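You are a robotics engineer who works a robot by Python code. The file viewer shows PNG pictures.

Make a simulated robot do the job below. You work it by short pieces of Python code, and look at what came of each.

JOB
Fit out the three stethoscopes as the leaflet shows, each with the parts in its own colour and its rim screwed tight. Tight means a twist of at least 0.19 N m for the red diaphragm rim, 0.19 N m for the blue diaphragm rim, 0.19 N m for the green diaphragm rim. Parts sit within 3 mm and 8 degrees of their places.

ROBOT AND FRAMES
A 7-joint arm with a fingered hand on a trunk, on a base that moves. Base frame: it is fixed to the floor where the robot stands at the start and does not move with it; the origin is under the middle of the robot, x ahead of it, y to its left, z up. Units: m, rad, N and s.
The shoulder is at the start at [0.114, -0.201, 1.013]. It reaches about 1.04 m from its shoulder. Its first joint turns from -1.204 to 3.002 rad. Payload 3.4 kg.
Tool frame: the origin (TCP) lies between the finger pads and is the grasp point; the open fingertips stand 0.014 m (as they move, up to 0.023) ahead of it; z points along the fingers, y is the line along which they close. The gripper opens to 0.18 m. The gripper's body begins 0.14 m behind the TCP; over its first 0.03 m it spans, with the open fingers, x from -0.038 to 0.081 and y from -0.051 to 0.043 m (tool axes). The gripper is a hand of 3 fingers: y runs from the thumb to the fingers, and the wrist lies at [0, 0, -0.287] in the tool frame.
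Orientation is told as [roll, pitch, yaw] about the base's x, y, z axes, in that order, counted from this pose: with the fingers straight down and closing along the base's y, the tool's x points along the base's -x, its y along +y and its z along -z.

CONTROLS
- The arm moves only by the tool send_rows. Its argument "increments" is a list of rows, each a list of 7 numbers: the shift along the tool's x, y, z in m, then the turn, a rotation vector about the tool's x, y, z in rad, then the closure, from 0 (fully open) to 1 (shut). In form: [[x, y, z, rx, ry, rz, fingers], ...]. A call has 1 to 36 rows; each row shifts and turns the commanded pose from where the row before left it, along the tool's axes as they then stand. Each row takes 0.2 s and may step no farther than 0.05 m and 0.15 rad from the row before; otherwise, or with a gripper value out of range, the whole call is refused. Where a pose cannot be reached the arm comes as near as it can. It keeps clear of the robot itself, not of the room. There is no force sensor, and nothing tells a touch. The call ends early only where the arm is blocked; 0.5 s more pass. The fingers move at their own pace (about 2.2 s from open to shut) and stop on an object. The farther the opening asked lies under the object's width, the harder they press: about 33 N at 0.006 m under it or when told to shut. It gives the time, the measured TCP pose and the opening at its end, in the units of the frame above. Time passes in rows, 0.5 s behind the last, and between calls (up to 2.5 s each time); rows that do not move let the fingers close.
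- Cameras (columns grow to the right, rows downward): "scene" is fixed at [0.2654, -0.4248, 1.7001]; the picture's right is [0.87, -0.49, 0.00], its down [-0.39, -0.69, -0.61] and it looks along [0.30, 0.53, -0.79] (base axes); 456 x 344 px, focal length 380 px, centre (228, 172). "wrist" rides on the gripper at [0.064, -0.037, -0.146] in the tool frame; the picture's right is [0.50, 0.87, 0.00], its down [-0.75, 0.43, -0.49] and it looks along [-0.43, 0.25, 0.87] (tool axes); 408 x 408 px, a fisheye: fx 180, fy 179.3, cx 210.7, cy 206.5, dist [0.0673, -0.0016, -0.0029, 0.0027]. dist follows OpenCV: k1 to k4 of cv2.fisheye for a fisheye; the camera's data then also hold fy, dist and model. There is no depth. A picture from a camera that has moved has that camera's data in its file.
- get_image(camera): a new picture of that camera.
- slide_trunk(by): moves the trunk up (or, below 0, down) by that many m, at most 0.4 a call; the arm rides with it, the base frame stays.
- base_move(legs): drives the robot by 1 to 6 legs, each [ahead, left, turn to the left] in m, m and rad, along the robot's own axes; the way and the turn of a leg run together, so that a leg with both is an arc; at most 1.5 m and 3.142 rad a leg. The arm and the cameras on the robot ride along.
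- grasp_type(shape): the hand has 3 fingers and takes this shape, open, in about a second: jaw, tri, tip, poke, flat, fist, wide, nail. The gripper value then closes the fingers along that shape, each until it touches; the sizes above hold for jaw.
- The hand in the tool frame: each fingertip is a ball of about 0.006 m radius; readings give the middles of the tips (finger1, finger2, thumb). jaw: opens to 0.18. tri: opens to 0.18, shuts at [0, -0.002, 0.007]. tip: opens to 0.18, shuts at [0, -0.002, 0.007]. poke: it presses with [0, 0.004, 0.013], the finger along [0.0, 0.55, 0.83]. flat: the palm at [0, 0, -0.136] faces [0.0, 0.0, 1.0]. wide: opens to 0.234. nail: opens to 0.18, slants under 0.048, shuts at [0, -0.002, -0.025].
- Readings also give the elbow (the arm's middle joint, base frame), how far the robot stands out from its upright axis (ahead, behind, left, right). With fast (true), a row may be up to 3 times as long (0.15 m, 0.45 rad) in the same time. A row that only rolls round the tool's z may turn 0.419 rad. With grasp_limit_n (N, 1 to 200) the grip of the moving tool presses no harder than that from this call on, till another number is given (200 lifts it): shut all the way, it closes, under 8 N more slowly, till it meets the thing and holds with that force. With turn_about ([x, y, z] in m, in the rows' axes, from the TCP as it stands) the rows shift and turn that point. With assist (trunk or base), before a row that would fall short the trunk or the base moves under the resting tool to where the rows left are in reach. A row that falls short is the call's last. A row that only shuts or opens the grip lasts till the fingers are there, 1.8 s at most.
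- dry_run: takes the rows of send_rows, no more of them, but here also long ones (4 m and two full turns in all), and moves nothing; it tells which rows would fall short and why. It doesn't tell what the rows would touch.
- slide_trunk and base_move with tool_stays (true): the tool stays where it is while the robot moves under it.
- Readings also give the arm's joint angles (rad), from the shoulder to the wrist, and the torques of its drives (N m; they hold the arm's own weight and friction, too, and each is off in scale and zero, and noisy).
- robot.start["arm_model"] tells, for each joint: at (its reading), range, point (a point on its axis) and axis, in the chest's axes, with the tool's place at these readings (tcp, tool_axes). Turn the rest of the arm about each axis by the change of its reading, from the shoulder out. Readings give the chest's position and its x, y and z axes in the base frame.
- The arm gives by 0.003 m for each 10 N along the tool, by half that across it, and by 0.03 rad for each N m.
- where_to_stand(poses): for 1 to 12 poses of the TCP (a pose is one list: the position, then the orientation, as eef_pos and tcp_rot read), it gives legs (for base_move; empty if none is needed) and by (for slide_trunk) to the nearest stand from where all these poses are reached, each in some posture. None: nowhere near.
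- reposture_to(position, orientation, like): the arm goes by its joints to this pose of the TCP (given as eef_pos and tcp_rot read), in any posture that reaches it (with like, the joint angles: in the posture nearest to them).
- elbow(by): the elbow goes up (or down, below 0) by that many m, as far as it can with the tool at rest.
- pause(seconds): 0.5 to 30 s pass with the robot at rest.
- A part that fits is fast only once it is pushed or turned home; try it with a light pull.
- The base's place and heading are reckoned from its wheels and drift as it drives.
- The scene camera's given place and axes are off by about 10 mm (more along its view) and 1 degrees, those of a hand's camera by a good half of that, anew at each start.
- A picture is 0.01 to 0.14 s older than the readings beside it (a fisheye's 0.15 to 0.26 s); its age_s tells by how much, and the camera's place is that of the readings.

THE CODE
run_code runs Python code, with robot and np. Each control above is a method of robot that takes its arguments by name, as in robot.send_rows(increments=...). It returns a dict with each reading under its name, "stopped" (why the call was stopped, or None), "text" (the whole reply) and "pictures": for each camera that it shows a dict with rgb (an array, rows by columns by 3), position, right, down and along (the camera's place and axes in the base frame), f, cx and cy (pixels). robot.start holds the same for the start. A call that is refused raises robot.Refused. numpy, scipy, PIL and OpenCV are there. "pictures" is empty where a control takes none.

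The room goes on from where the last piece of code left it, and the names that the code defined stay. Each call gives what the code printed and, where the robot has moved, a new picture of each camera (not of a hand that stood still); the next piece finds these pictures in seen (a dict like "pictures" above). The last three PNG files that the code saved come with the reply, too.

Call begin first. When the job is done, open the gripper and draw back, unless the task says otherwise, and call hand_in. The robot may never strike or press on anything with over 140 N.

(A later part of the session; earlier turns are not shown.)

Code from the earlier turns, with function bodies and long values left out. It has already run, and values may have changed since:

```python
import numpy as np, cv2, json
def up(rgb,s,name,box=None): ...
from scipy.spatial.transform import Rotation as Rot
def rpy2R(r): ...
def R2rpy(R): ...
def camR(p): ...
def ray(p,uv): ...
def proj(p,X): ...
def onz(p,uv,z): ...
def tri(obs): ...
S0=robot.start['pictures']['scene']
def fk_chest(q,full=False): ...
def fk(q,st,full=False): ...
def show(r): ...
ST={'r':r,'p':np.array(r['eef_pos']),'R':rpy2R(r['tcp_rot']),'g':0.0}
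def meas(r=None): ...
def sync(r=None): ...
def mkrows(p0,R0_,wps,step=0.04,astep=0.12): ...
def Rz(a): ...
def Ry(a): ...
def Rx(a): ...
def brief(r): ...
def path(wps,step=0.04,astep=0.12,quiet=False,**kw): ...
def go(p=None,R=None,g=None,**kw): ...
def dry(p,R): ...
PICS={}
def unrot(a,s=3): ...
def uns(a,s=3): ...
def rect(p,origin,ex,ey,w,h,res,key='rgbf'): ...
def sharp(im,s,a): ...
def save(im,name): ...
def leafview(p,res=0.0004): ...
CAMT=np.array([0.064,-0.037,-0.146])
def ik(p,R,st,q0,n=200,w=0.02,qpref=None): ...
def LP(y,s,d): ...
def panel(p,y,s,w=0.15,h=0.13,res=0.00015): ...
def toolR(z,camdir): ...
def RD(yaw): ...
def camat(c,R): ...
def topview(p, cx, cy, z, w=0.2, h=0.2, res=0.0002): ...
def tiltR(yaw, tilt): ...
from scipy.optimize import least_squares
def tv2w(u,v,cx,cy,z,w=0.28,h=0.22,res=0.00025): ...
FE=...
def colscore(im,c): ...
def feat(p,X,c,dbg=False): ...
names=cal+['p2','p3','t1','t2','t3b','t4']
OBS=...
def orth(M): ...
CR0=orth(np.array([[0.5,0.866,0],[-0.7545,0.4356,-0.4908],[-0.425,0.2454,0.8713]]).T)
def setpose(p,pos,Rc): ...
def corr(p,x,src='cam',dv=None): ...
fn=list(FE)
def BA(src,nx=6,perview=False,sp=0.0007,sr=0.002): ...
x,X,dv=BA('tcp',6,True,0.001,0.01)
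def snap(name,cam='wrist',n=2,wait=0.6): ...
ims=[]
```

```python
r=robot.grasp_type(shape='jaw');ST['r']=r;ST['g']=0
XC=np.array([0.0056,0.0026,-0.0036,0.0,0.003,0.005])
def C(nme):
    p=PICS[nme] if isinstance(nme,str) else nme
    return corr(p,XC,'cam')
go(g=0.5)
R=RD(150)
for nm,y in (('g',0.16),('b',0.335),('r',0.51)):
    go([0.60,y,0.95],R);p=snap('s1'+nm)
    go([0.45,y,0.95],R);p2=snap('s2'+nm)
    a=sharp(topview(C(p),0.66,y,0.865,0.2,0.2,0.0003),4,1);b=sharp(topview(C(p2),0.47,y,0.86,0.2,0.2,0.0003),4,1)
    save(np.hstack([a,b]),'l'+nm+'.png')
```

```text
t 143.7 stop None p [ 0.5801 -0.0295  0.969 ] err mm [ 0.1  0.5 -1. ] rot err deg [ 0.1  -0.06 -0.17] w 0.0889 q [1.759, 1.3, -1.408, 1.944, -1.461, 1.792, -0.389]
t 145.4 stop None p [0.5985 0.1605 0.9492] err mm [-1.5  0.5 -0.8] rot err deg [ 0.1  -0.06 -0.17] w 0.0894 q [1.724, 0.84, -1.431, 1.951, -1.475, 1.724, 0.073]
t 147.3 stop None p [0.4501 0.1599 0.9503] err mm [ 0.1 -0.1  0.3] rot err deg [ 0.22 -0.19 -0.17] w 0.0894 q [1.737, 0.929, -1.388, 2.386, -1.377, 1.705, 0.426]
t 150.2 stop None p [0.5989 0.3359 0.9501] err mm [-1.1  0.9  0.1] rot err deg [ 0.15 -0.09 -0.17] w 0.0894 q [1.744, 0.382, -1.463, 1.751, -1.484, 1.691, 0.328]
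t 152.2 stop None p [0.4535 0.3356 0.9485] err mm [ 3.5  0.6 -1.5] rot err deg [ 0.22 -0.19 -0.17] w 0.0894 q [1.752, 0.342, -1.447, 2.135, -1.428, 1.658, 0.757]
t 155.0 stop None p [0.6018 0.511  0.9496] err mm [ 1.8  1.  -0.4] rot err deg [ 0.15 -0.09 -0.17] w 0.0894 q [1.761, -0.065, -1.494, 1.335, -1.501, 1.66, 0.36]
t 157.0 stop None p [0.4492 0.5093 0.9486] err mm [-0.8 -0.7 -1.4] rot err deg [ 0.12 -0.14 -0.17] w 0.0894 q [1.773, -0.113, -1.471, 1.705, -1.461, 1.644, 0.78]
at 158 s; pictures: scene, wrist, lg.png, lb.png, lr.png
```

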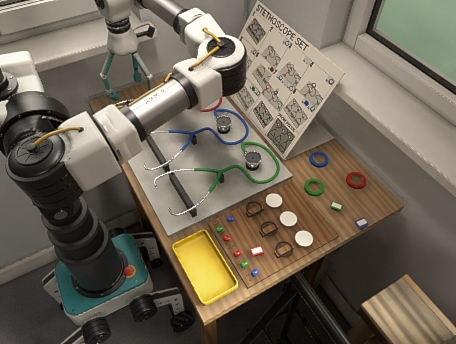

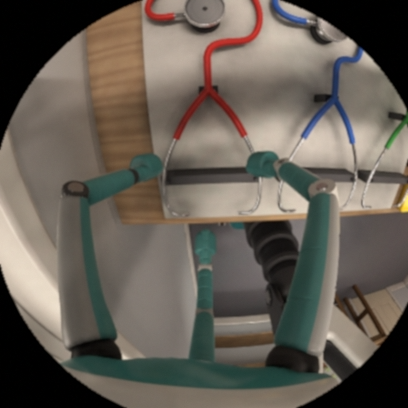

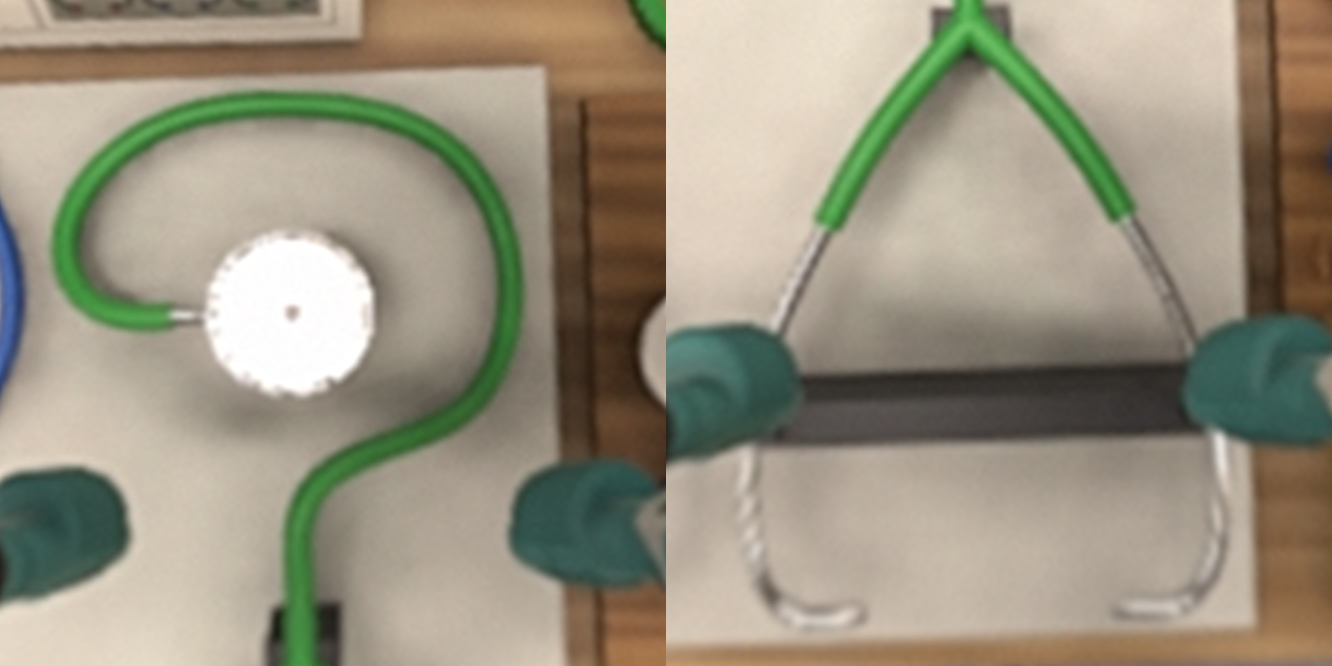

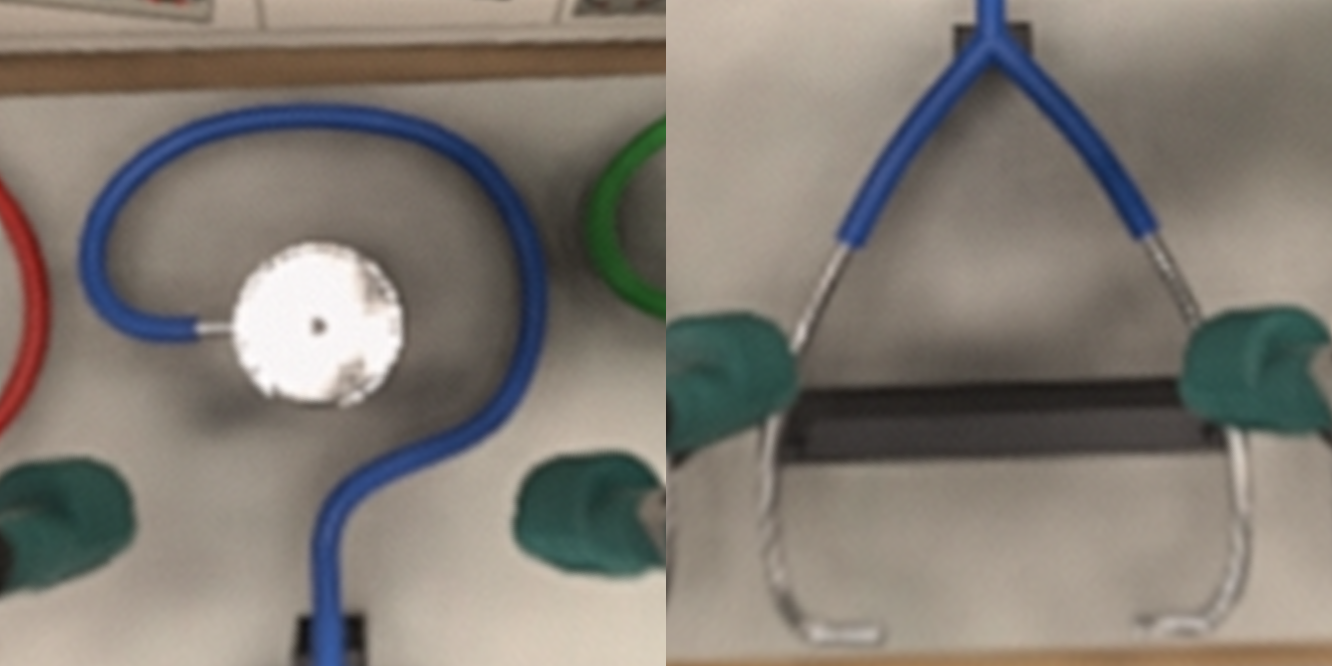

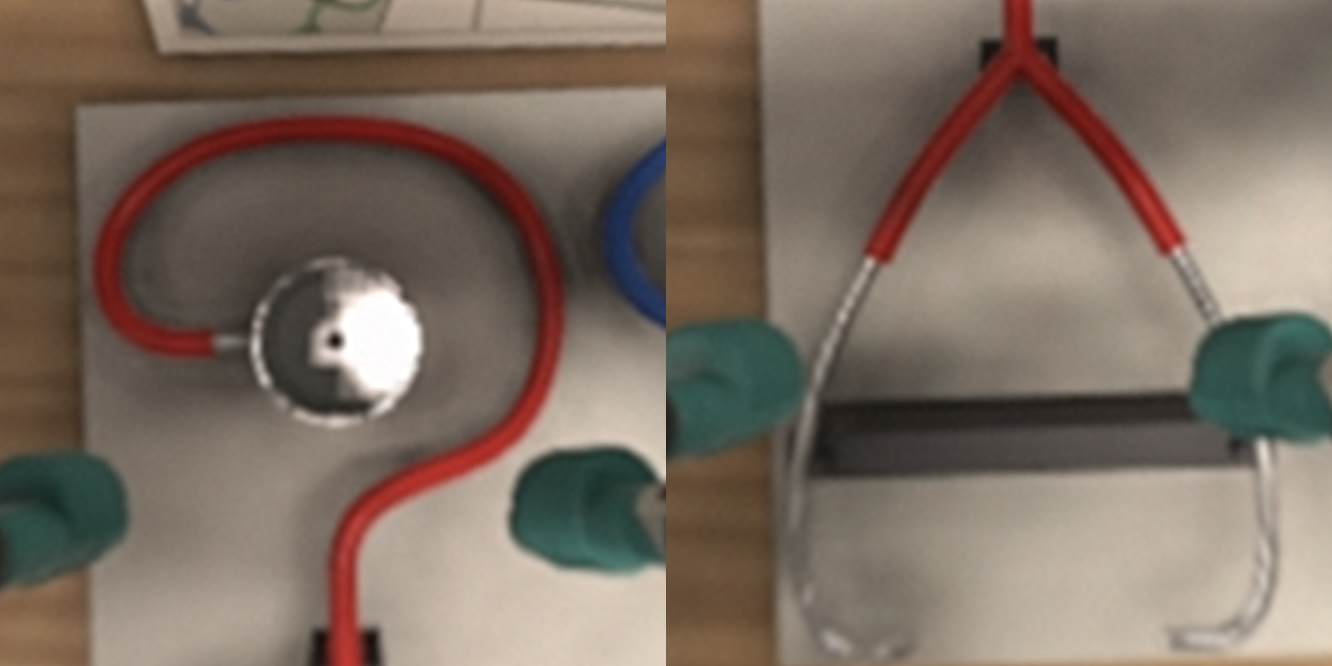

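```python
def vcam(p,X,w=0.08,h=0.06,res=0.0001,upv=(0,0,1)):
    X=np.array(X,float);d=X-p['position'];d/=np.linalg.norm(d);ex=np.cross(d,upv);ex/=np.linalg.norm(ex);e2=np.cross(d,ex)
    return rect(p,X-ex*w/2-e2*h/2,ex,e2,w,h,res)
go([0.60,0.33,0.98],RD(150),0.85)
go([0.666,0.25,0.97],tiltR(60,30))
go([0.666,0.26,0.925],tiltR(60,50));p=snap('o1',n=4)
save(sharp(vcam(C(p),[0.666,0.173,0.86],0.1,0.08),8,1.2),'l1.png')
go([0.666,0.20,0.925],tiltR(60,62));p=snap('o2',n=4)
save(sharp(vcam(C(p),[0.666,0.173,0.86],0.1,0.08),8,1.2),'l2.png')
```

```text
t 159.4 stop None p [0.5995 0.3295 0.9813] err mm [-0.5 -0.5  1.3] rot err deg [ 0.19  0.09 -0.34] w 0.0275 q [1.768, 0.387, -1.424, 1.735, -1.45, 1.737, 0.316]
t 162.7 stop None p [0.667  0.2508 0.97  ] err mm [1.  0.8 0. ] rot err deg [-0.08 -0.14 -0.06] w 0.0275 q [1.557, 0.866, -1.328, 1.756, -1.285, 1.337, 1.384]
t 164.1 stop None p [0.6663 0.2611 0.925 ] err mm [0.3 1.1 0. ] rot err deg [-0.21  0.05 -0.26] w 0.0275 q [1.236, 0.986, -1.241, 1.759, -1.094, 1.04, 1.056]
t 165.8 stop None p [0.6675 0.2041 0.9241] err mm [ 1.5  4.1 -0.9] rot err deg [-0.19 -0.04 -0.19] w 0.0275 q [1.012, 1.105, -1.126, 1.693, -0.805, 1.042, 0.686]
at 166 s; pictures: scene, wrist, l1.png, l2.png
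```

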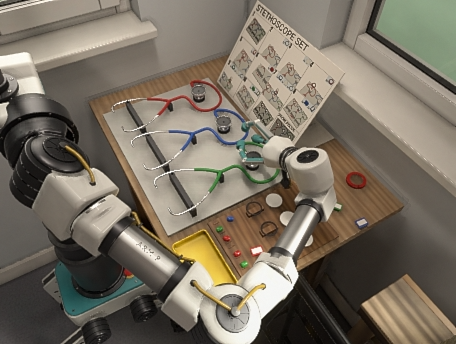

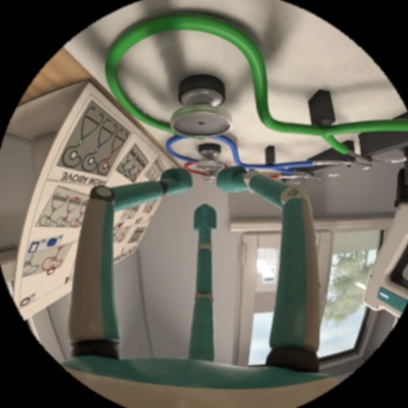

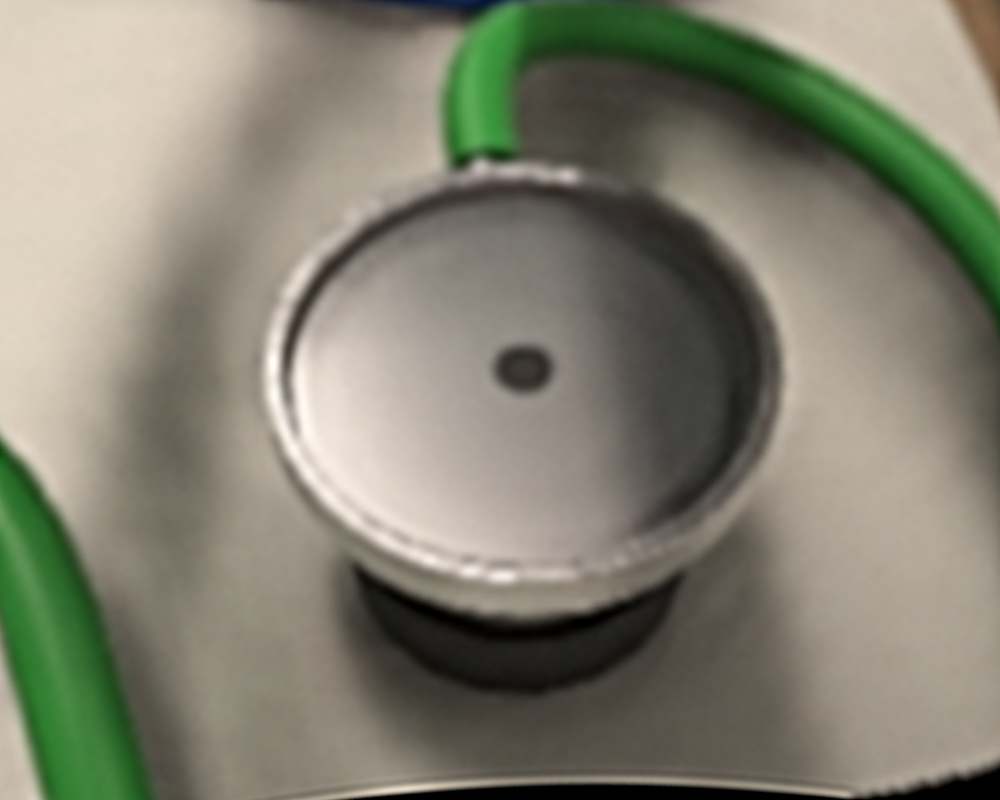

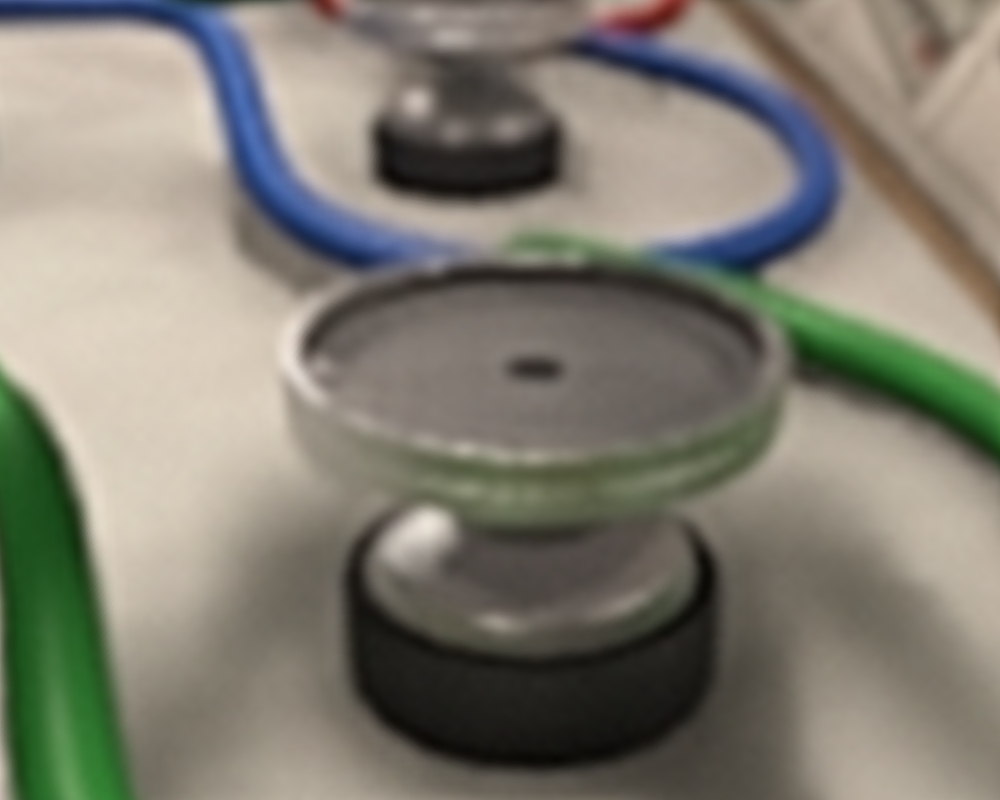

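```python
go([0.666,0.15,0.99],tiltR(60,30))
go([0.75,-0.03,0.99],tiltR(20,30))
print(dry([0.86,-0.08,0.90],tiltR(-25,62)))
go([0.82,-0.06,0.96],tiltR(-20,50))
r=go([0.83,-0.09,0.905],tiltR(-20,62));print(r['elbow']);p=snap('o3',n=4)
up(p['rgb'][::-1,::-1].copy(),4,'l1.png',(40,210,370,408))
```

```text
t 167.9 stop None p [0.6685 0.1515 0.9883] err mm [ 2.5  1.5 -1.7] rot err deg [-0.11 -0.18 -0.09] w 0.0275 q [1.524, 1.045, -1.243, 1.717, -1.211, 1.452, 1.194]
t 170.2 stop None p [ 0.7499 -0.0278  0.9912] err mm [-0.1  2.2  1.2] rot err deg [ 0.13  0.09 -0.14] w 0.0275 q [1.504, 1.269, -1.203, 1.571, -1.339, 1.344, 1.506]
every row is in reach
fingertips at the last pose, as now bent (base frame): [[0.861, -0.062, 0.889], [0.877, -0.077, 0.915], [0.864, -0.096, 0.889]]
t 172.1 stop None p [ 0.8207 -0.0591  0.9603] err mm [0.7 0.9 0.3] rot err deg [-0.33 -0.17 -0.15] w 0.0275 q [1.37, 1.377, -1.22, 1.84, -1.913, 0.808, 2.477]
t 173.1 stop None p [ 0.8305 -0.09    0.9077] err mm [0.5 0.  2.7] rot err deg [-0.01 -0.03  0.28] w 0.0275 q [1.182, 1.442, -1.269, 1.812, -2.155, 0.372, 2.63]
[0.2668, -0.2764, 1.1393]
at 174 s; pictures: scene, wrist, l1.png
```

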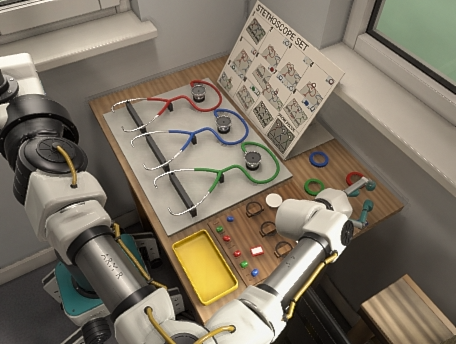

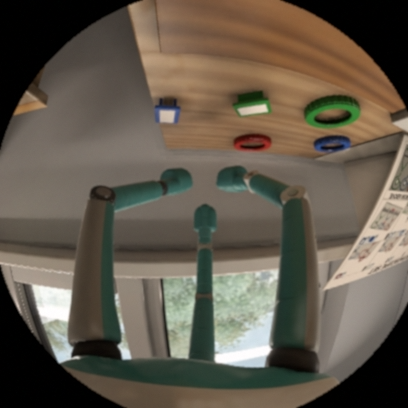

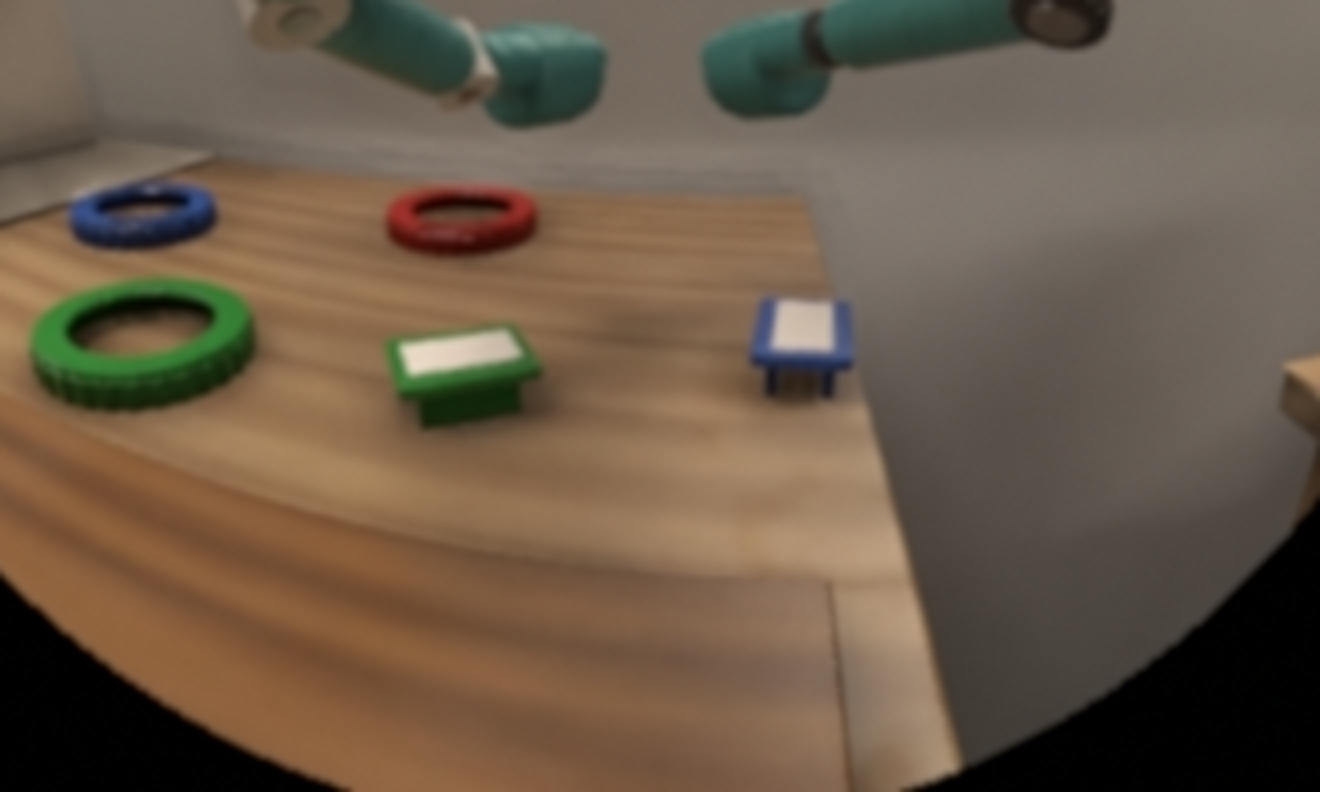

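```python
go([0.78,-0.12,1.05],tiltR(-20,62))
sc=S0['position']
for P,zd,cd in (([0.50,-0.27,1.40],[0.87,-0.49,0],[0,0,-1]),([0.52,-0.27,1.40],[0.95,-0.2,0.1],[0,0,-1]),([0.52,-0.22,1.42],[0.9,0.1,0.4],[0,0,-1]),([0.56,-0.25,1.38],[0.9,-0.1,0.3],[0,-0.5,-1])):
    Rr=toolR(zd,cd);d=np.array(P)-sc
    print(P,proj(S0,P),np.linalg.norm(d),np.degrees(np.arccos(d@Rr[:,2]/np.linalg.norm(d))),ik(np.array(P),Rr,ST['r'],ST['r']['joint angles']));print(dry(P,Rr))
```

```text
t 175.0 stop None p [ 0.7795 -0.118   1.0505] err mm [-0.5  2.   0.5] rot err deg [-0.09  0.04 -0.03] w 0.0275 q [1.319, 1.651, -1.133, 1.927, -1.698, 0.569, 2.29]
[0.5, -0.27, 1.4] [352.4231 158.3601] 0.4111693203535497 71.79702622767361 (array([ 1.9029,  2.0504, -0.6814,  2.205 , -1.9022,  1.2151,  2.6911]), np.float64(1.9250120319186855e-05), np.float64(8.644657111374636e-05), array([ 0.0281, -0.2508,  1.1478]))
every row is in reach
fingertips at the last pose, as now bent (base frame): [[0.515, -0.256, 1.391], [0.506, -0.27, 1.42], [0.498, -0.286, 1.391]]
[0.52, -0.27, 1.4] [367.1943 151.1194] 0.4228997635374132 64.00471792894655 (array([ 1.9418,  2.2073, -0.9759,  2.0648, -1.4847,  0.6924,  2.2362]), np.float64(1.5602971010376726e-05), np.float64(6.941204141407206e-05), array([-0.0153, -0.2251,  1.1221]))
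every row is in reach
fingertips at the last pose, as now bent (base frame): [[0.531, -0.252, 1.392], [0.525, -0.268, 1.421], [0.524, -0.286, 1.391]]
[0.52, -0.22, 1.42] [340.5625 108.2085] 0.43037217614525225 71.16025243216738 (array([ 2.1653,  2.2509, -1.4493,  2.1375, -0.6191,  0.2796,  1.2649]), np.float64(1.7562403547540005e-05), np.float64(4.2328023311230826e-05), array([-0.0038, -0.2191,  1.0606]))
every row is in reach
fingertips at the last pose, as now bent (base frame): [[0.528, -0.199, 1.414], [0.518, -0.217, 1.441], [0.532, -0.233, 1.414]]
[0.56, -0.25, 1.38] [376.6536 138.0696] 0.46883708257773304 70.18200552412475 (array([ 1.3889,  2.4095, -1.0391,  2.1286, -1.7117, -0.1745,  2.1421]), np.float64(4.248041226512807e-05), np.float64(0.0002036698883513585), array([-0.0631, -0.1776,  1.2505]))
every row is in reach
fingertips at the last pose, as now bent (base frame): [[0.573, -0.238, 1.367], [0.562, -0.238, 1.4], [0.565, -0.268, 1.382]]
at 175 s; pictures: scene, wrist
```

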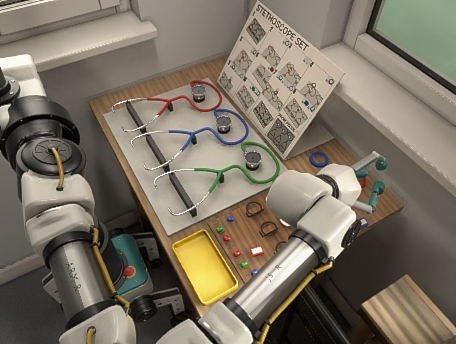

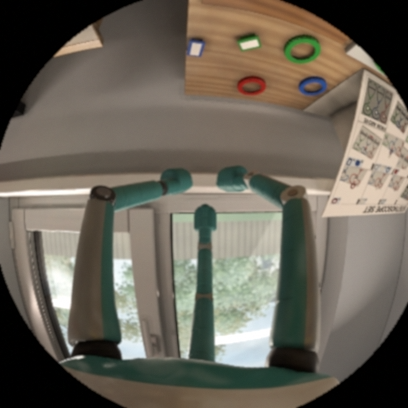

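```python
P=np.array([0.48,-0.28,1.43]);zd=np.array([0.87,-0.42,0.25]);zd/=np.linalg.norm(zd)
d=P-sc;d/=np.linalg.norm(d);print(np.degrees(np.arccos(d@zd)))
for ang in (30,-30):
    cd=Rot.from_rotvec(zd*np.radians(ang)).apply(d);Rr=toolR(zd,cd);print(ang,Rr.T@d,dry(P,Rr),ik(P,Rr,ST['r'],ST['r']['joint angles']))
```

```text
81.00667962209576
30 [ 0.4938 -0.8554  0.1563] every row is in reach
fingertips at the last pose, as now bent (base frame): [[0.49, -0.265, 1.444], [0.476, -0.295, 1.44], [0.492, -0.28, 1.413]] (array([ 1.8894,  2.315 , -1.0846,  2.5133,  0.636 , -0.7264,  1.2562]), np.float64(0.012307471200640636), np.float64(0.0200205673804125), array([-0.048, -0.202,  1.123]))
-30 [ 0.9877 -0.      0.1563] every row is in reach
fingertips at the last pose, as now bent (base frame): [[0.496, -0.264, 1.425], [0.481, -0.28, 1.451], [0.482, -0.296, 1.421]] (array([ 2.1952,  2.1499, -0.9481,  2.2347, -1.9536,  0.9275,  2.7088]), np.float64(2.318467913047014e-05), np.float64(0.00011056526465251419), array([ 0.0164, -0.2363,  1.082 ]))
at 175 s; pictures: scene, wrist
```

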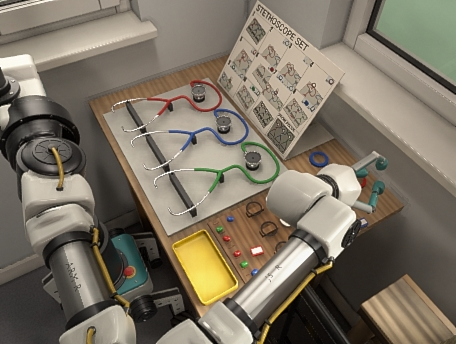

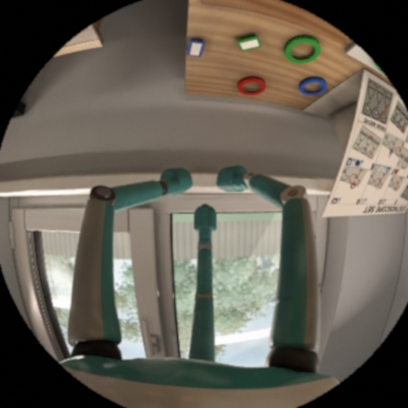

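```python
cd=Rot.from_rotvec(zd*np.radians(-30)).apply(d);Rprof=toolR(zd,cd);Pprof=P.copy()
r=go(P,Rprof);print(r['elbow'])
def prof(nm):
    p=snap(nm,'scene',n=4);tp,tR=meas()
    im=rect(p,tp+tR@np.array([0,-0.07,-0.08]),tR[:,1],tR[:,2],0.14,0.12,0.0002)
    return sharp(im,4,0.8)
ims=[]
for g in (0.72,0.9):
    r=go(g=g,quiet=True);ims.append(prof('pj%d'%(g*100)));print(ST['r']['fingertips'])
r=robot.grasp_type(shape='nail');ST['r']=r;ST['g']=0
for g in (0.76,0.9):
    r=go(g=g,quiet=True);ims.append(prof('pn%d'%(g*100)));print(ST['r']['fingertips'])
save(np.vstack([np.hstack(ims[:2]),np.hstack(ims[2:])]),'l1.png')
```

```text
t 178.9 stop None p [ 0.4795 -0.2768  1.4294] err mm [-0.5  3.2 -0.6] rot err deg [ 0.1  -0.21 -0.26] w 0.0275 q [1.957, 2.243, -0.817, 2.257, -1.951, 0.798, 2.834]
[-0.0237, -0.2123, 1.12]
[[0.0272, 0.0156, 0.0068], [-0.027, 0.0161, 0.0074], [-0.0003, -0.0323, 0.0069]]
[[0.0138, 0.0066, 0.0075], [-0.0138, 0.0064, 0.0072], [-0.0001, -0.0158, 0.0069]]
[[0.0244, 0.0144, -0.0234], [-0.0237, 0.014, -0.025], [0.0002, -0.0275, -0.0237]]
[[0.0135, 0.0081, -0.0249], [-0.0132, 0.0065, -0.0247], [-0.0005, -0.0158, -0.025]]
at 188 s; pictures: scene, wrist, l1.png
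```

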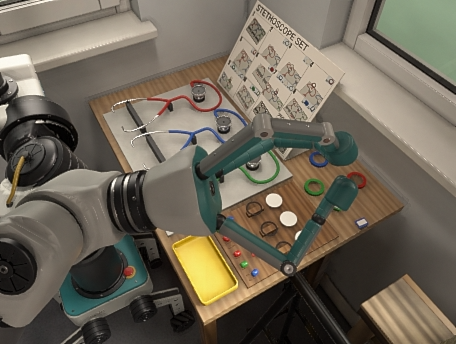

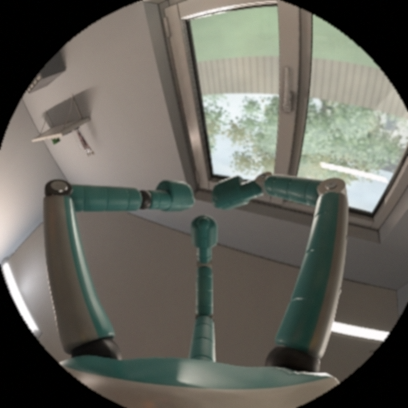

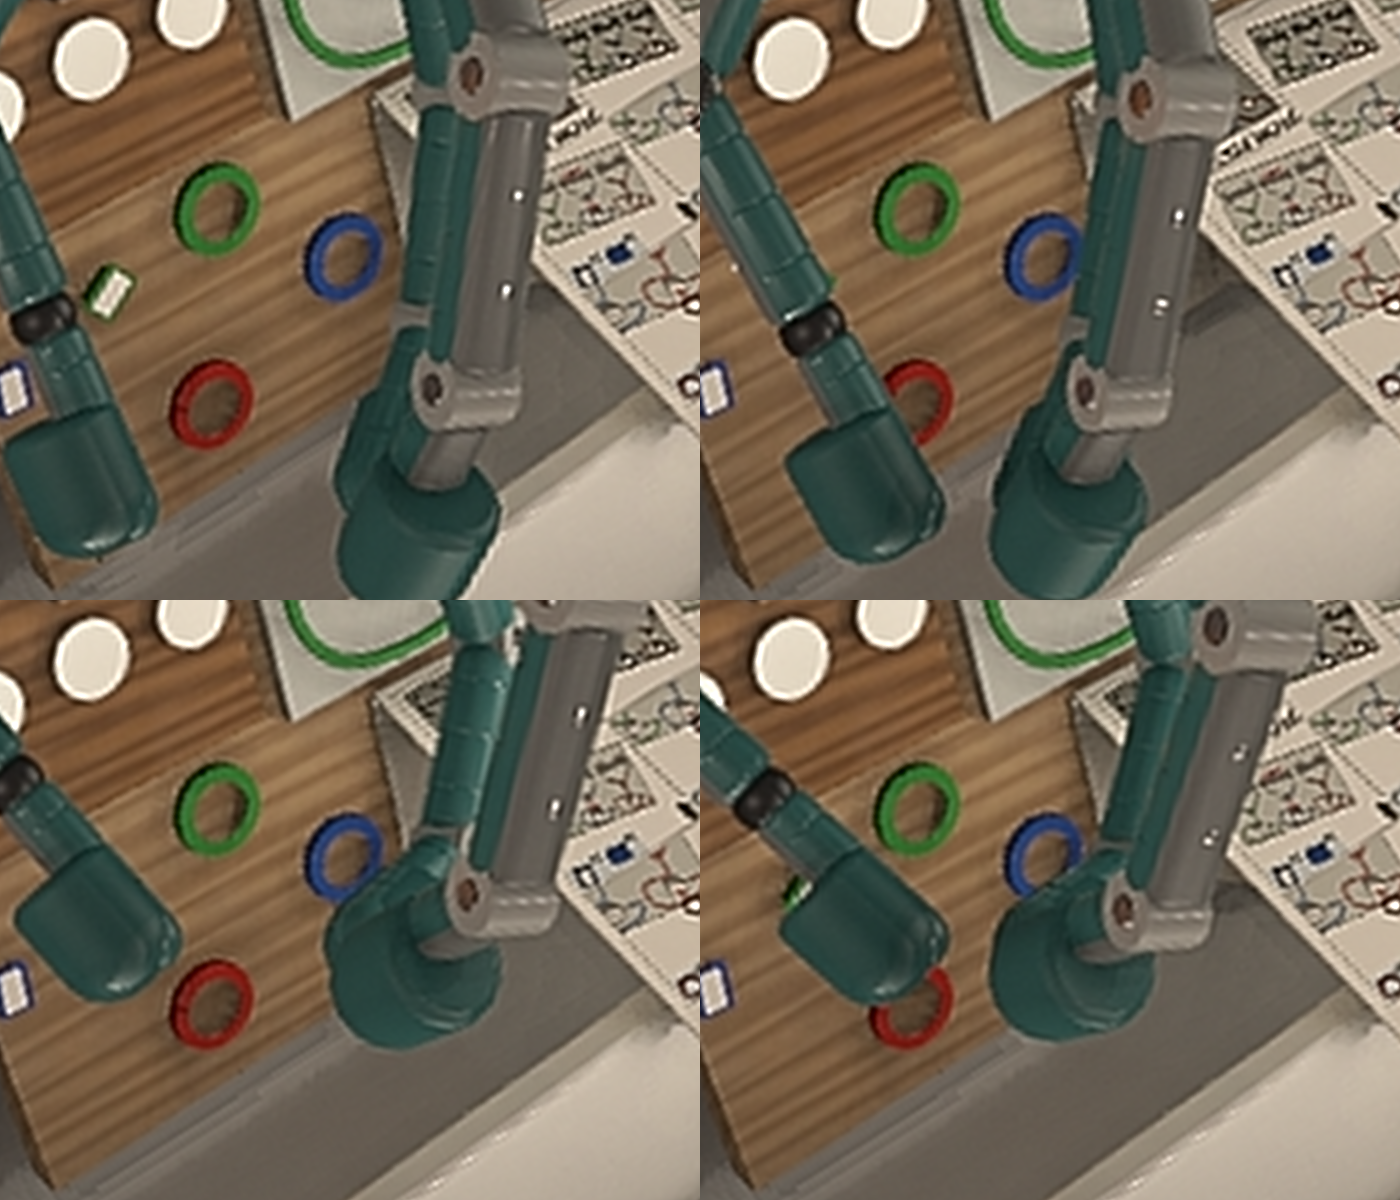

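```python
r=robot.grasp_type(shape='jaw');ST['r']=r;ST['g']=0
go(g=0.3,quiet=True)
path([([0.70,-0.15,1.2],tiltR(-15,70),0.3),([0.70,-0.05,1.02],tiltR(20,20),0.3),([0.60,-0.03,0.97],RD(60),0.3)])
cal2=[]
views=[(60,0,[0.58,-0.03,0.91]),(0,0,[0.58,-0.03,0.91]),(-20,25,[0.64,-0.04,0.92]),(30,25,[0.60,0.0,0.92]),(60,30,[0.57,0.0,0.92]),(105,25,[0.55,0.0,0.92]),(150,20,[0.52,-0.03,0.92]),(150,0,[0.56,-0.03,0.91]),(150,-25,[0.55,-0.03,0.93]),(200,0,[0.58,-0.03,0.91]),(240,-25,[0.58,-0.03,0.93]),(240,0,[0.58,-0.05,0.91]),(290,0,[0.58,-0.03,0.91])]
for i,(yaw,t,P) in enumerate(views):
    r=go(P,tiltR(yaw,t),0.45,quiet=True)
    if r['stopped']: break
    snap('e%d'%i,n=2,wait=1.0);cal2.append('e%d'%i)
print(len(cal2));brief(ST['r'])
```

```text
t 197.0 stop None p [ 0.6022 -0.0298  0.9699] err mm [ 2.2  0.2 -0.1] rot err deg [-0.37 -0.18 -0.24] w 0.1264 q [1.768, 1.257, -1.428, 1.883, -1.48, 1.785, 1.161]
13
t 232.9 stop None p [ 0.5824 -0.0291  0.9106] err mm [2.4 0.9 0.6] rot err deg [-0.21 -0.26 -0.59] w 0.0982 q [1.524, 1.311, -1.3, 1.974, -1.566, 1.703, -2.829]
at 233 s; pictures: scene, wrist
```

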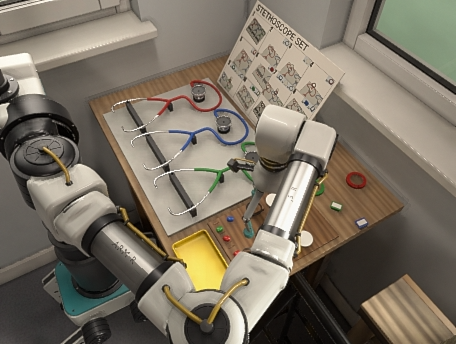

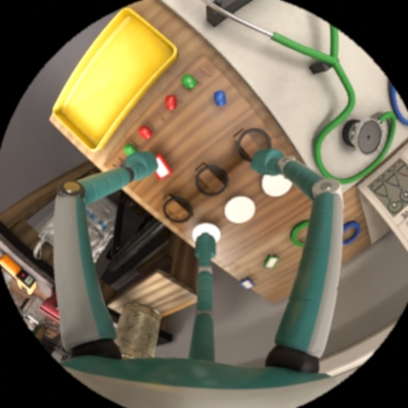

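```python
for f,Xx in zip(fn,X): FE[f]=(FE[f][0],Xx)
OBS=[]
for f,(c,Xx) in FE.items():
    ob=[]
    for nme in cal2:
        o=feat(C(nme),Xx,c)
        if o is not None: ob.append((nme,o[0],o[1]))
    am=np.median([o[2] for o in ob])
    ob=[o for o in ob if abs(o[2]/am-1)<(0.05 if c in 'dw' else 0.2)]
    OBS+=[(o[0],f,o[1]) for o in ob];print(f,len(ob),am*1e6)
for src in ('cam','tcp'):
    x,X,dv=BA(src,6,True,0.0007,0.002)
    print(X)
    for v in cal2:
        p=PICS[v];d=dv[v];c=corr(p,x,src)
        dp=d[:3]+np.cross(d[3:],p['tp']-c['position'])
        pf,Rf=fk(p['st']['joint angles'],p['st'])
        print(v,'dTCP',np.round(dp*1000,1),'rot',np.round(np.degrees(p['tR'].T@d[3:]),2),'cam-tcp',np.round(1000*p['tR'].T@(p['position']-p['tp']-p['tR']@CAMT),1),'tcp-cmd',np.round(1000*(p['tp']-p['cmd'][0]),1),'fk-tcp',np.round(1000*(pf-p['tp']),1))
```

```text
tipB1 9 200.03125
tipG1 9 194.9375
tipR2 9 212.67187499999997
tipG2 10 201.984375
tipB2 8 214.984375
tagR 12 329.8125
d1 9 1505.75
d2 10 1504.0468749999998
d3 9 1505.0625
cam 6 True rms 0.09547529077109174 x [ 0.0062  0.0034 -0.0044  0.0007  0.0014  0.0088] sd [0.0005 0.0007 0.0016 0.0021 0.003  0.0042]
 dv sd [0.0004 0.0003 0.0005 0.0006 0.0009 0.0006]
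[[ 0.5245  0.0428  0.8342]
 [ 0.4857  0.029   0.8343]
 [ 0.492  -0.0518  0.8337]
 [ 0.493  -0.0839  0.8343]
 [ 0.5049 -0.114   0.8343]
 [ 0.5374 -0.0694  0.8408]
 [ 0.6544  0.0356  0.8402]
 [ 0.6563 -0.0305  0.8404]
 [ 0.6582 -0.0968  0.8405]]
e0 dTCP [-0.1 -0.1  0.1] rot [-0.01  0.01  0.02] cam-tcp [ 0.5 -0.5  1.9] tcp-cmd [ 1.   2.3 -0.6] fk-tcp [-2.4  3.   3.4]
e1 dTCP [-0.   0.1  0.3] rot [-0.01  0.   -0.01] cam-tcp [ 1.1 -0.8  2.4] tcp-cmd [2.5 2.2 2. ] fk-tcp [-4.6  3.3  3.1]
e2 dTCP [0.6 0.6 1.1] rot [-0.09 -0.06 -0.02] cam-tcp [ 0.5 -1.3  2.3] tcp-cmd [2.1 0.8 0.7] fk-tcp [-2.9  3.8  4.7]
e3 dTCP [-0.6 -0.5 -0.7] rot [ 0.01  0.08 -0.05] cam-tcp [-0.6 -0.5  0.9] tcp-cmd [ 1.9  1.3 -0.2] fk-tcp [-3.7  4.9  4.3]
e4 dTCP [ 0.4  0.5 -0.7] rot [ 0.02 -0.02 -0.01] cam-tcp [ 1.  -0.7  0.3] tcp-cmd [1.3 2.4 1.5] fk-tcp [-2.7  4.7  3.9]
e5 dTCP [ 0.9  0.1 -0.9] rot [0.09 0.02 0.05] cam-tcp [-0.6  0.9  0.7] tcp-cmd [2.1 1.5 0.1] fk-tcp [-3.9  3.1  4.6]
e6 dTCP [-0.5  0.2  0.6] rot [-0.01 -0.05 -0.  ] cam-tcp [ 1.3 -0.   1.3] tcp-cmd [ 1.1  1.8 -0.2] fk-tcp [-1.4  3.1  3.7]
e7 dTCP [-0.3 -0.9  0. ] rot [-0.08  0.02  0.01] cam-tcp [-0.7 -0.1  0.6] tcp-cmd [1.9 3.  1.1] fk-tcp [-2.1  2.4  4.2]
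e8 dTCP [ 0.2 -0.3 -0.3] rot [ 0.01  0.02 -0.07] cam-tcp [-1.   1.6  0.5] tcp-cmd [1.9 2.  0.6] fk-tcp [-3.7  3.5  1.5]
e9 dTCP [0.5 0.2 0.2] rot [-0.    0.04  0.02] cam-tcp [-2.6 -0.1  2.3] tcp-cmd [2.4 1.3 0.6] fk-tcp [-3.6  3.3  3.2]
e10 dTCP [-0.6 -0.2 -0.3] rot [ 0.03 -0.04  0.04] cam-tcp [-1.7 -0.5  0.9] tcp-cmd [2.8 1.3 0.8] fk-tcp [-4.8  2.7  3.3]
e11 dTCP [-0.9 -0.1  0.5] rot [ 0.06 -0.06  0.02] cam-tcp [-0.3 -0.3  2.2] tcp-cmd [2.4 1.3 0.8] fk-tcp [-4.3  4.   3.3]
e12 dTCP [0.2 0.4 0.1] rot [-0.02  0.02 -0.01] cam-tcp [-0.2 -1.4  2. ] tcp-cmd [2.4 0.9 0.6] fk-tcp [-3.6  4.3  3.6]
tcp 6 True rms 0.09409300875477018 x [ 0.0057  0.0032 -0.0033 -0.0006  0.0003  0.0096] sd [0.0005 0.0007 0.0017 0.0021 0.003  0.0042]
 dv sd [0.0004 0.0003 0.0003 0.0005 0.0008 0.0006]
[[ 0.5253  0.0431  0.8353]
 [ 0.4866  0.0295  0.8352]
 [ 0.4928 -0.0511  0.8349]
 [ 0.4939 -0.0831  0.8355]
 [ 0.5056 -0.1132  0.8355]
 [ 0.5381 -0.0688  0.842 ]
 [ 0.6548  0.0359  0.8412]
 [ 0.6566 -0.03    0.8415]
 [ 0.6584 -0.0961  0.8417]]
e0 dTCP [ 0.4 -0.  -0.1] rot [ 0.04 -0.02 -0.01] cam-tcp [ 0.5 -0.5  1.9] tcp-cmd [ 1.   2.3 -0.6] fk-tcp [-2.4  3.   3.4]
e1 dTCP [-0.7  0.  -0.4] rot [ 0.    0.07 -0.04] cam-tcp [ 1.1 -0.8  2.4] tcp-cmd [2.5 2.2 2. ] fk-tcp [-4.6  3.3  3.1]
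e2 dTCP [0.8 0.3 0.3] rot [-0.05 -0.07 -0.01] cam-tcp [ 0.5 -1.3  2.3] tcp-cmd [2.1 0.8 0.7] fk-tcp [-2.9  3.8  4.7]
e3 dTCP [ 0.2 -0.  -0.1] rot [ 0.01  0.01 -0.04] cam-tcp [-0.6 -0.5  0.9] tcp-cmd [ 1.9  1.3 -0.2] fk-tcp [-3.7  4.9  4.3]
e4 dTCP [ 0.5 -0.2 -0.4] rot [ 0.05 -0.   -0.03] cam-tcp [ 1.  -0.7  0.3] tcp-cmd [1.3 2.4 1.5] fk-tcp [-2.7  4.7  3.9]
e5 dTCP [-0.3  0.3  0.4] rot [-0.03 -0.05  0.03] cam-tcp [-0.6  0.9  0.7] tcp-cmd [2.1 1.5 0.1] fk-tcp [-3.9  3.1  4.6]
e6 dTCP [ 0.8 -0.2  0.3] rot [0.02 0.03 0.02] cam-tcp [ 1.3 -0.   1.3] tcp-cmd [ 1.1  1.8 -0.2] fk-tcp [-1.4  3.1  3.7]
e7 dTCP [-0.  -0.4  0.7] rot [-0.05  0.01  0.08] cam-tcp [-0.7 -0.1  0.6] tcp-cmd [1.9 3.  1.1] fk-tcp [-2.1  2.4  4.2]
e8 dTCP [-0.5 -0.5 -0.1] rot [-0.05 -0.01 -0.03] cam-tcp [-1.   1.6  0.5] tcp-cmd [1.9 2.  0.6] fk-tcp [-3.7  3.5  1.5]
e9 dTCP [-0.6 -0.5 -0.1] rot [-0.02 -0.04  0.04] cam-tcp [-2.6 -0.1  2.3] tcp-cmd [2.4 1.3 0.6] fk-tcp [-3.6  3.3  3.2]
e10 dTCP [-0.4  0.2 -0.3] rot [0.03 0.01 0.03] cam-tcp [-1.7 -0.5  0.9] tcp-cmd [2.8 1.3 0.8] fk-tcp [-4.8  2.7  3.3]
e11 dTCP [-0.4  0.6 -0.1] rot [0.06 0.02 0.01] cam-tcp [-0.3 -0.3  2.2] tcp-cmd [2.4 1.3 0.8] fk-tcp [-4.3  4.   3.3]
e12 dTCP [-0.1  0.7 -0.2] rot [-0.    0.05 -0.04] cam-tcp [-0.2 -1.4  2. ] tcp-cmd [2.4 0.9 0.6] fk-tcp [-3.6  4.3  3.6]
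at 233 s; pictures: none, as the robot has not moved
```

```python
# mean nominal camera-in-tool from all wrist pictures
ws=[p for k,p in PICS.items() if p.get('model')=='fisheye' and k[0] in 'eso' and 'cmd' in p]
CT1=np.mean([p['tR'].T@(p['position']-p['tp']) for p in ws],0);CR1=orth(np.mean([p['tR'].T@orth(camR(p)) for p in ws],0));print(len(ws),CT1,CR1.T)
def toolpose(p):
    R2=orth(camR(p))@CR1.T;R=orth(p['tR']+R2)
    return 0.55*p['tp']+0.45*(p['position']-R@CT1),R
def corr(p,x,src='avg',dv=None):
    tp,tR=toolpose(p);pos=tp+tR@CT1;Rc=tR@CR1
    pos=pos+Rc@x[:3];Rc=Rc@Rot.from_rotvec(x[3:6]).as_matrix()
    if dv is not None: pos=pos+dv[:3];Rc=Rot.from_rotvec(dv[3:]).as_matrix()@Rc
    q=setpose(p,pos,Rc);q['P']=tp;q['R']=tR
    return q
x,X,dv=BA('avg',6,True,0.0004,0.0008);print(X)
XC=x.copy()
for f,Xx in zip(fn,X): FE[f]=(FE[f][0],Xx)
CT=CT1+CR1@XC[:3];CR=CR1@Rot.from_rotvec(XC[3:]).as_matrix();print(CT)
def C(nme): return corr(PICS[nme] if isinstance(nme,str) else nme,XC)
# height of flat textured areas by photo-consistency
def hscan(nms,cx,cy,w,h,zs,dvs=None):
    cs=[corr(PICS[n_],XC,dv=dvs[n_] if dvs else None) for n_ in nms];out=[]
    for z in zs:
        ims=[]
        for c in cs:
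            im=topview(c,cx,cy,z,w,h,0.0005).mean(2);im=cv2.GaussianBlur(im,(0,0),2)-cv2.GaussianBlur(im,(0,0),8);im/=im.std();ims.append(im)
        out.append(np.mean(ims,0).var())
    return zs[int(np.argmax(out))],max(out)
zs=np.arange(0.815,0.84,0.0005)
print(hscan(['e0','e1','e4','e5','e7','e11'],0.555,-0.01,0.06,0.025,zs,dv))
print(hscan(['e0','e1','e4','e5','e7','e11'],0.515,-0.02,0.05,0.025,zs,dv))
print(hscan(['e0','e7','e11','e9'],0.72,-0.03,0.1,0.04,zs,dv))
ims=[topview(corr(PICS[n_],XC,dv=dv[n_]),0.56,-0.03,0.827,0.24,0.26,0.0005) for n_ in ('e0','e1','e4','e5','e7','e11')]
save(np.vstack([np.hstack(ims[:3]),np.hstack(ims[3:])]),'l1.png')
```

```text
22 [ 0.0638 -0.0371 -0.1448] [[ 0.4998  0.8661  0.0003]
 [-0.7536  0.4351 -0.4927]
 [-0.4269  0.246   0.8702]]
avg 6 True rms 0.1075680880127393 x [ 0.006   0.0034 -0.0043  0.001   0.0012  0.0091] sd [0.0004 0.0005 0.001  0.0018 0.002  0.0028]
 dv sd [0.0003 0.0003 0.0002 0.0002 0.0003 0.0001]
[[ 0.525   0.0428  0.8349]
 [ 0.4864  0.0291  0.835 ]
 [ 0.4925 -0.0514  0.8344]
 [ 0.4936 -0.0834  0.835 ]
 [ 0.5054 -0.1135  0.8349]
 [ 0.5378 -0.069   0.8414]
 [ 0.6545  0.0356  0.8409]
 [ 0.6564 -0.0302  0.841 ]
 [ 0.6583 -0.0963  0.8412]]
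[ 0.066  -0.0314 -0.1502]
(np.float64(0.8284999999999985), np.float32(0.9196004))
(np.float64(0.8269999999999986), np.float32(0.8113417))
(np.float64(0.8284999999999985), np.float32(0.64121777))
at 233 s; pictures: l1.png
```

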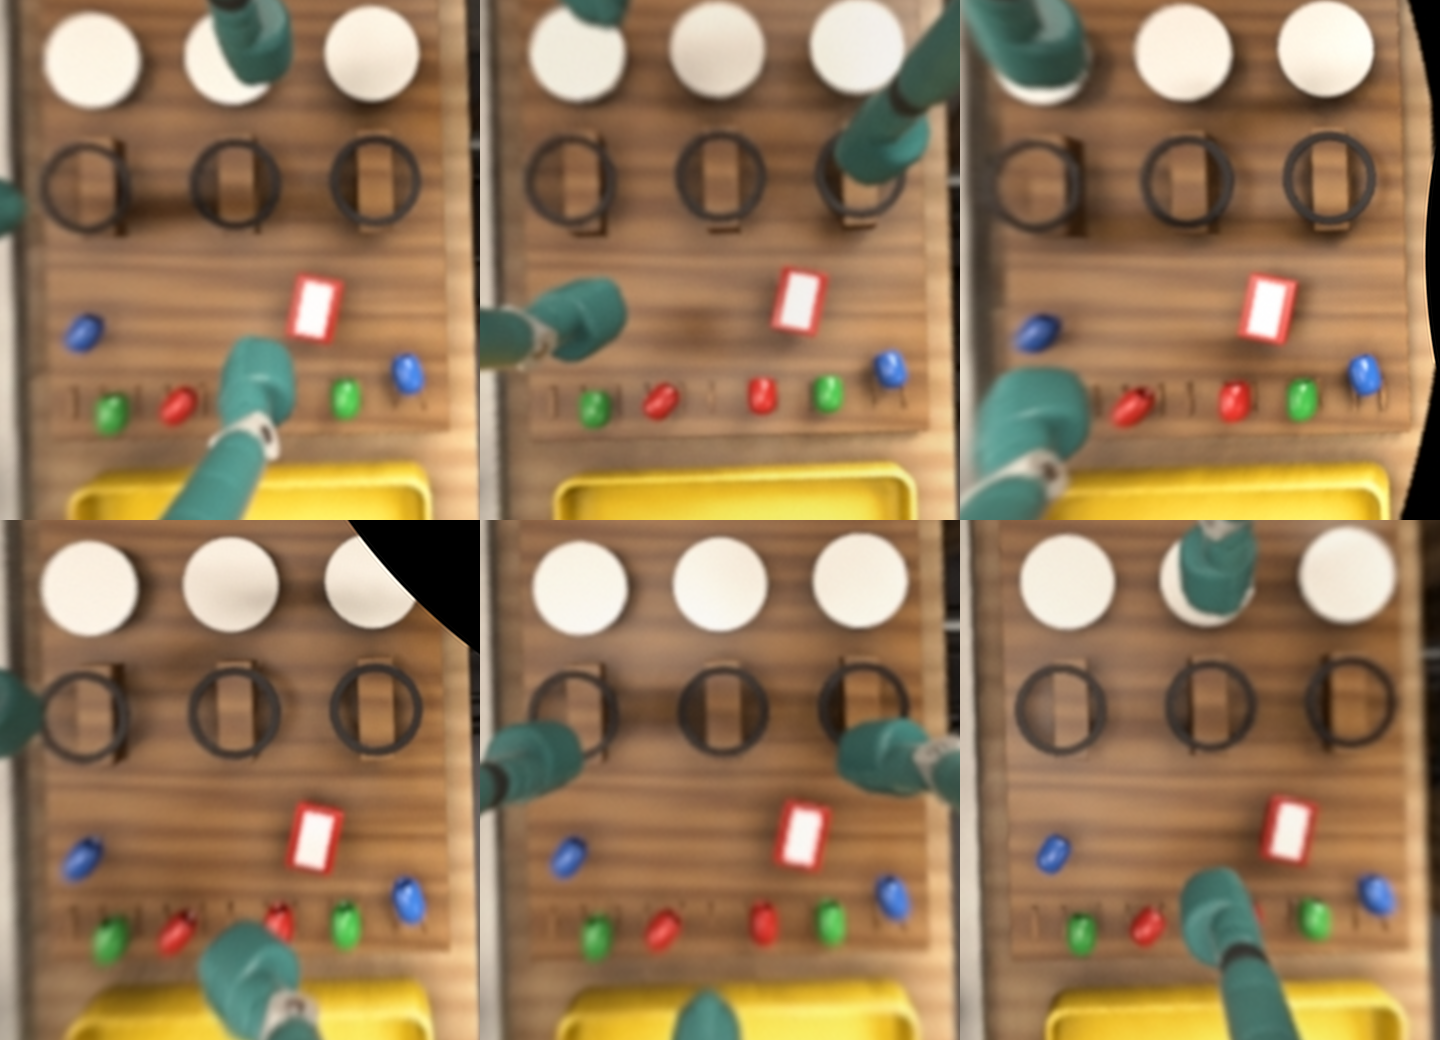

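```python
def est(name='tmp',k=None,wait=0.5,n=1):
    p=snap(name,n=n,wait=wait);tp,tR=toolpose(p)
    e=tp-ST['p'];rv=Rot.from_matrix(tR@ST['R'].T).as_rotvec()
    kk=k if k is not None else (0.9 if np.linalg.norm(e)>0.0015 else 0.5)
    kr=k if k is not None else (0.9 if np.linalg.norm(rv)>0.004 else 0.5)
    ST['p']=ST['p']+kk*e;ST['R']=Rot.from_rotvec(kr*rv).as_matrix()@ST['R']
    return e,rv
def gop(p=None,R=None,g=None,n=2,**kw):
    p=np.array(ST['p'] if p is None else p,float);R=ST['R'].copy() if R is None else R
    r=go(p,R,g,quiet=True,**kw)
    if r['stopped']: return r
    es=[]
    for i in range(n):
        e,rv=est();es.append(np.round(e*1000,1));r=go(p,R,g,quiet=True)
    print('gop',p,es,np.round(np.degrees(rv),2),'q',np.round(r['joint angles'],2))
    return r
go([0.66,-0.05,0.93],RD(150),0.8)
gop([0.72,-0.065,0.87],RD(150),0.8)
for z in (0.858,0.853,0.851,0.849,0.848,0.847,0.846,0.845,0.844,0.843):
    go([0.72,-0.065,z],quiet=True);p=snap('tt%d'%round(z*1000),n=1,wait=0.5);r=ST['r'];ft=np.array(r['fingertips'])
    print(z,'z %.4f'%toolpose(p)[0][2],'tipz',ft[:,2],'tipr',np.hypot(ft[:,0],ft[:,1]),r['joint torques'])
    if toolpose(p)[0][2]-z>0.0018 or ft[:,2].mean()<0.0052: break
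```

```text
t 237.7 stop None p [ 0.6609 -0.0485  0.9324] err mm [0.9 1.5 2.4] rot err deg [ 0.13 -0.01 -0.34] w 0.0347 q [1.597, 1.173, -1.323, 1.688, -1.581, 1.752, -0.536]
gop [ 0.72  -0.065  0.87 ] [array([1.2, 1.3, 3.3]), array([-0.4,  0.7, -0.4])] [ 0.14 -0.08 -0.28] q [ 1.52  1.08 -1.36  1.47 -1.66  1.64 -0.67]
0.858 z 0.8579 tipz [0.0069 0.0073 0.0077] tipr [0.0245 0.0248 0.0236] [19.94, 4.17, 9.4, 0.3, 0.86, -0.08, 0.06]
0.853 z 0.8520 tipz [0.0069 0.0073 0.0077] tipr [0.0245 0.0248 0.0236] [19.81, 3.44, 9.38, 0.45, 0.82, -0.08, 0.03]
0.851 z 0.8504 tipz [0.0069 0.0073 0.0077] tipr [0.0245 0.0248 0.0236] [19.59, 4.09, 9.52, 0.36, 0.87, -0.08, 0.05]
0.849 z 0.8471 tipz [0.0069 0.0073 0.0077] tipr [0.0245 0.0248 0.0236] [19.54, 3.96, 9.56, 0.51, 0.87, -0.06, 0.03]
0.848 z 0.8472 tipz [0.0069 0.0073 0.0077] tipr [0.0245 0.0248 0.0236] [19.2, 4.2, 9.6, 0.08, 0.87, -0.16, -0.02]
0.847 z 0.8462 tipz [0.0069 0.0073 0.0077] tipr [0.0245 0.0248 0.0236] [19.39, 3.27, 9.34, 0.57, 0.83, -0.1, 0.07]
0.846 z 0.8455 tipz [0.0069 0.0073 0.0077] tipr [0.0245 0.0248 0.0236] [19.74, 4.23, 9.44, 0.37, 0.88, -0.11, 0.04]
0.845 z 0.8438 tipz [0.0069 0.0073 0.0077] tipr [0.0245 0.0248 0.0236] [20.02, 4.27, 9.54, 0.45, 0.9, -0.05, 0.02]
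0.844 z 0.8433 tipz [0.0069 0.0073 0.0077] tipr [0.0245 0.0248 0.0236] [19.73, 3.73, 9.54, 0.37, 0.85, -0.09, 0.05]
0.843 z 0.8423 tipz [0.0069 0.0073 0.0068] tipr [0.0245 0.0248 0.0243] [19.36, 4.04, 9.3, 0.38, 0.81, -0.12, 0.06]
at 251 s; pictures: scene, wrist
```

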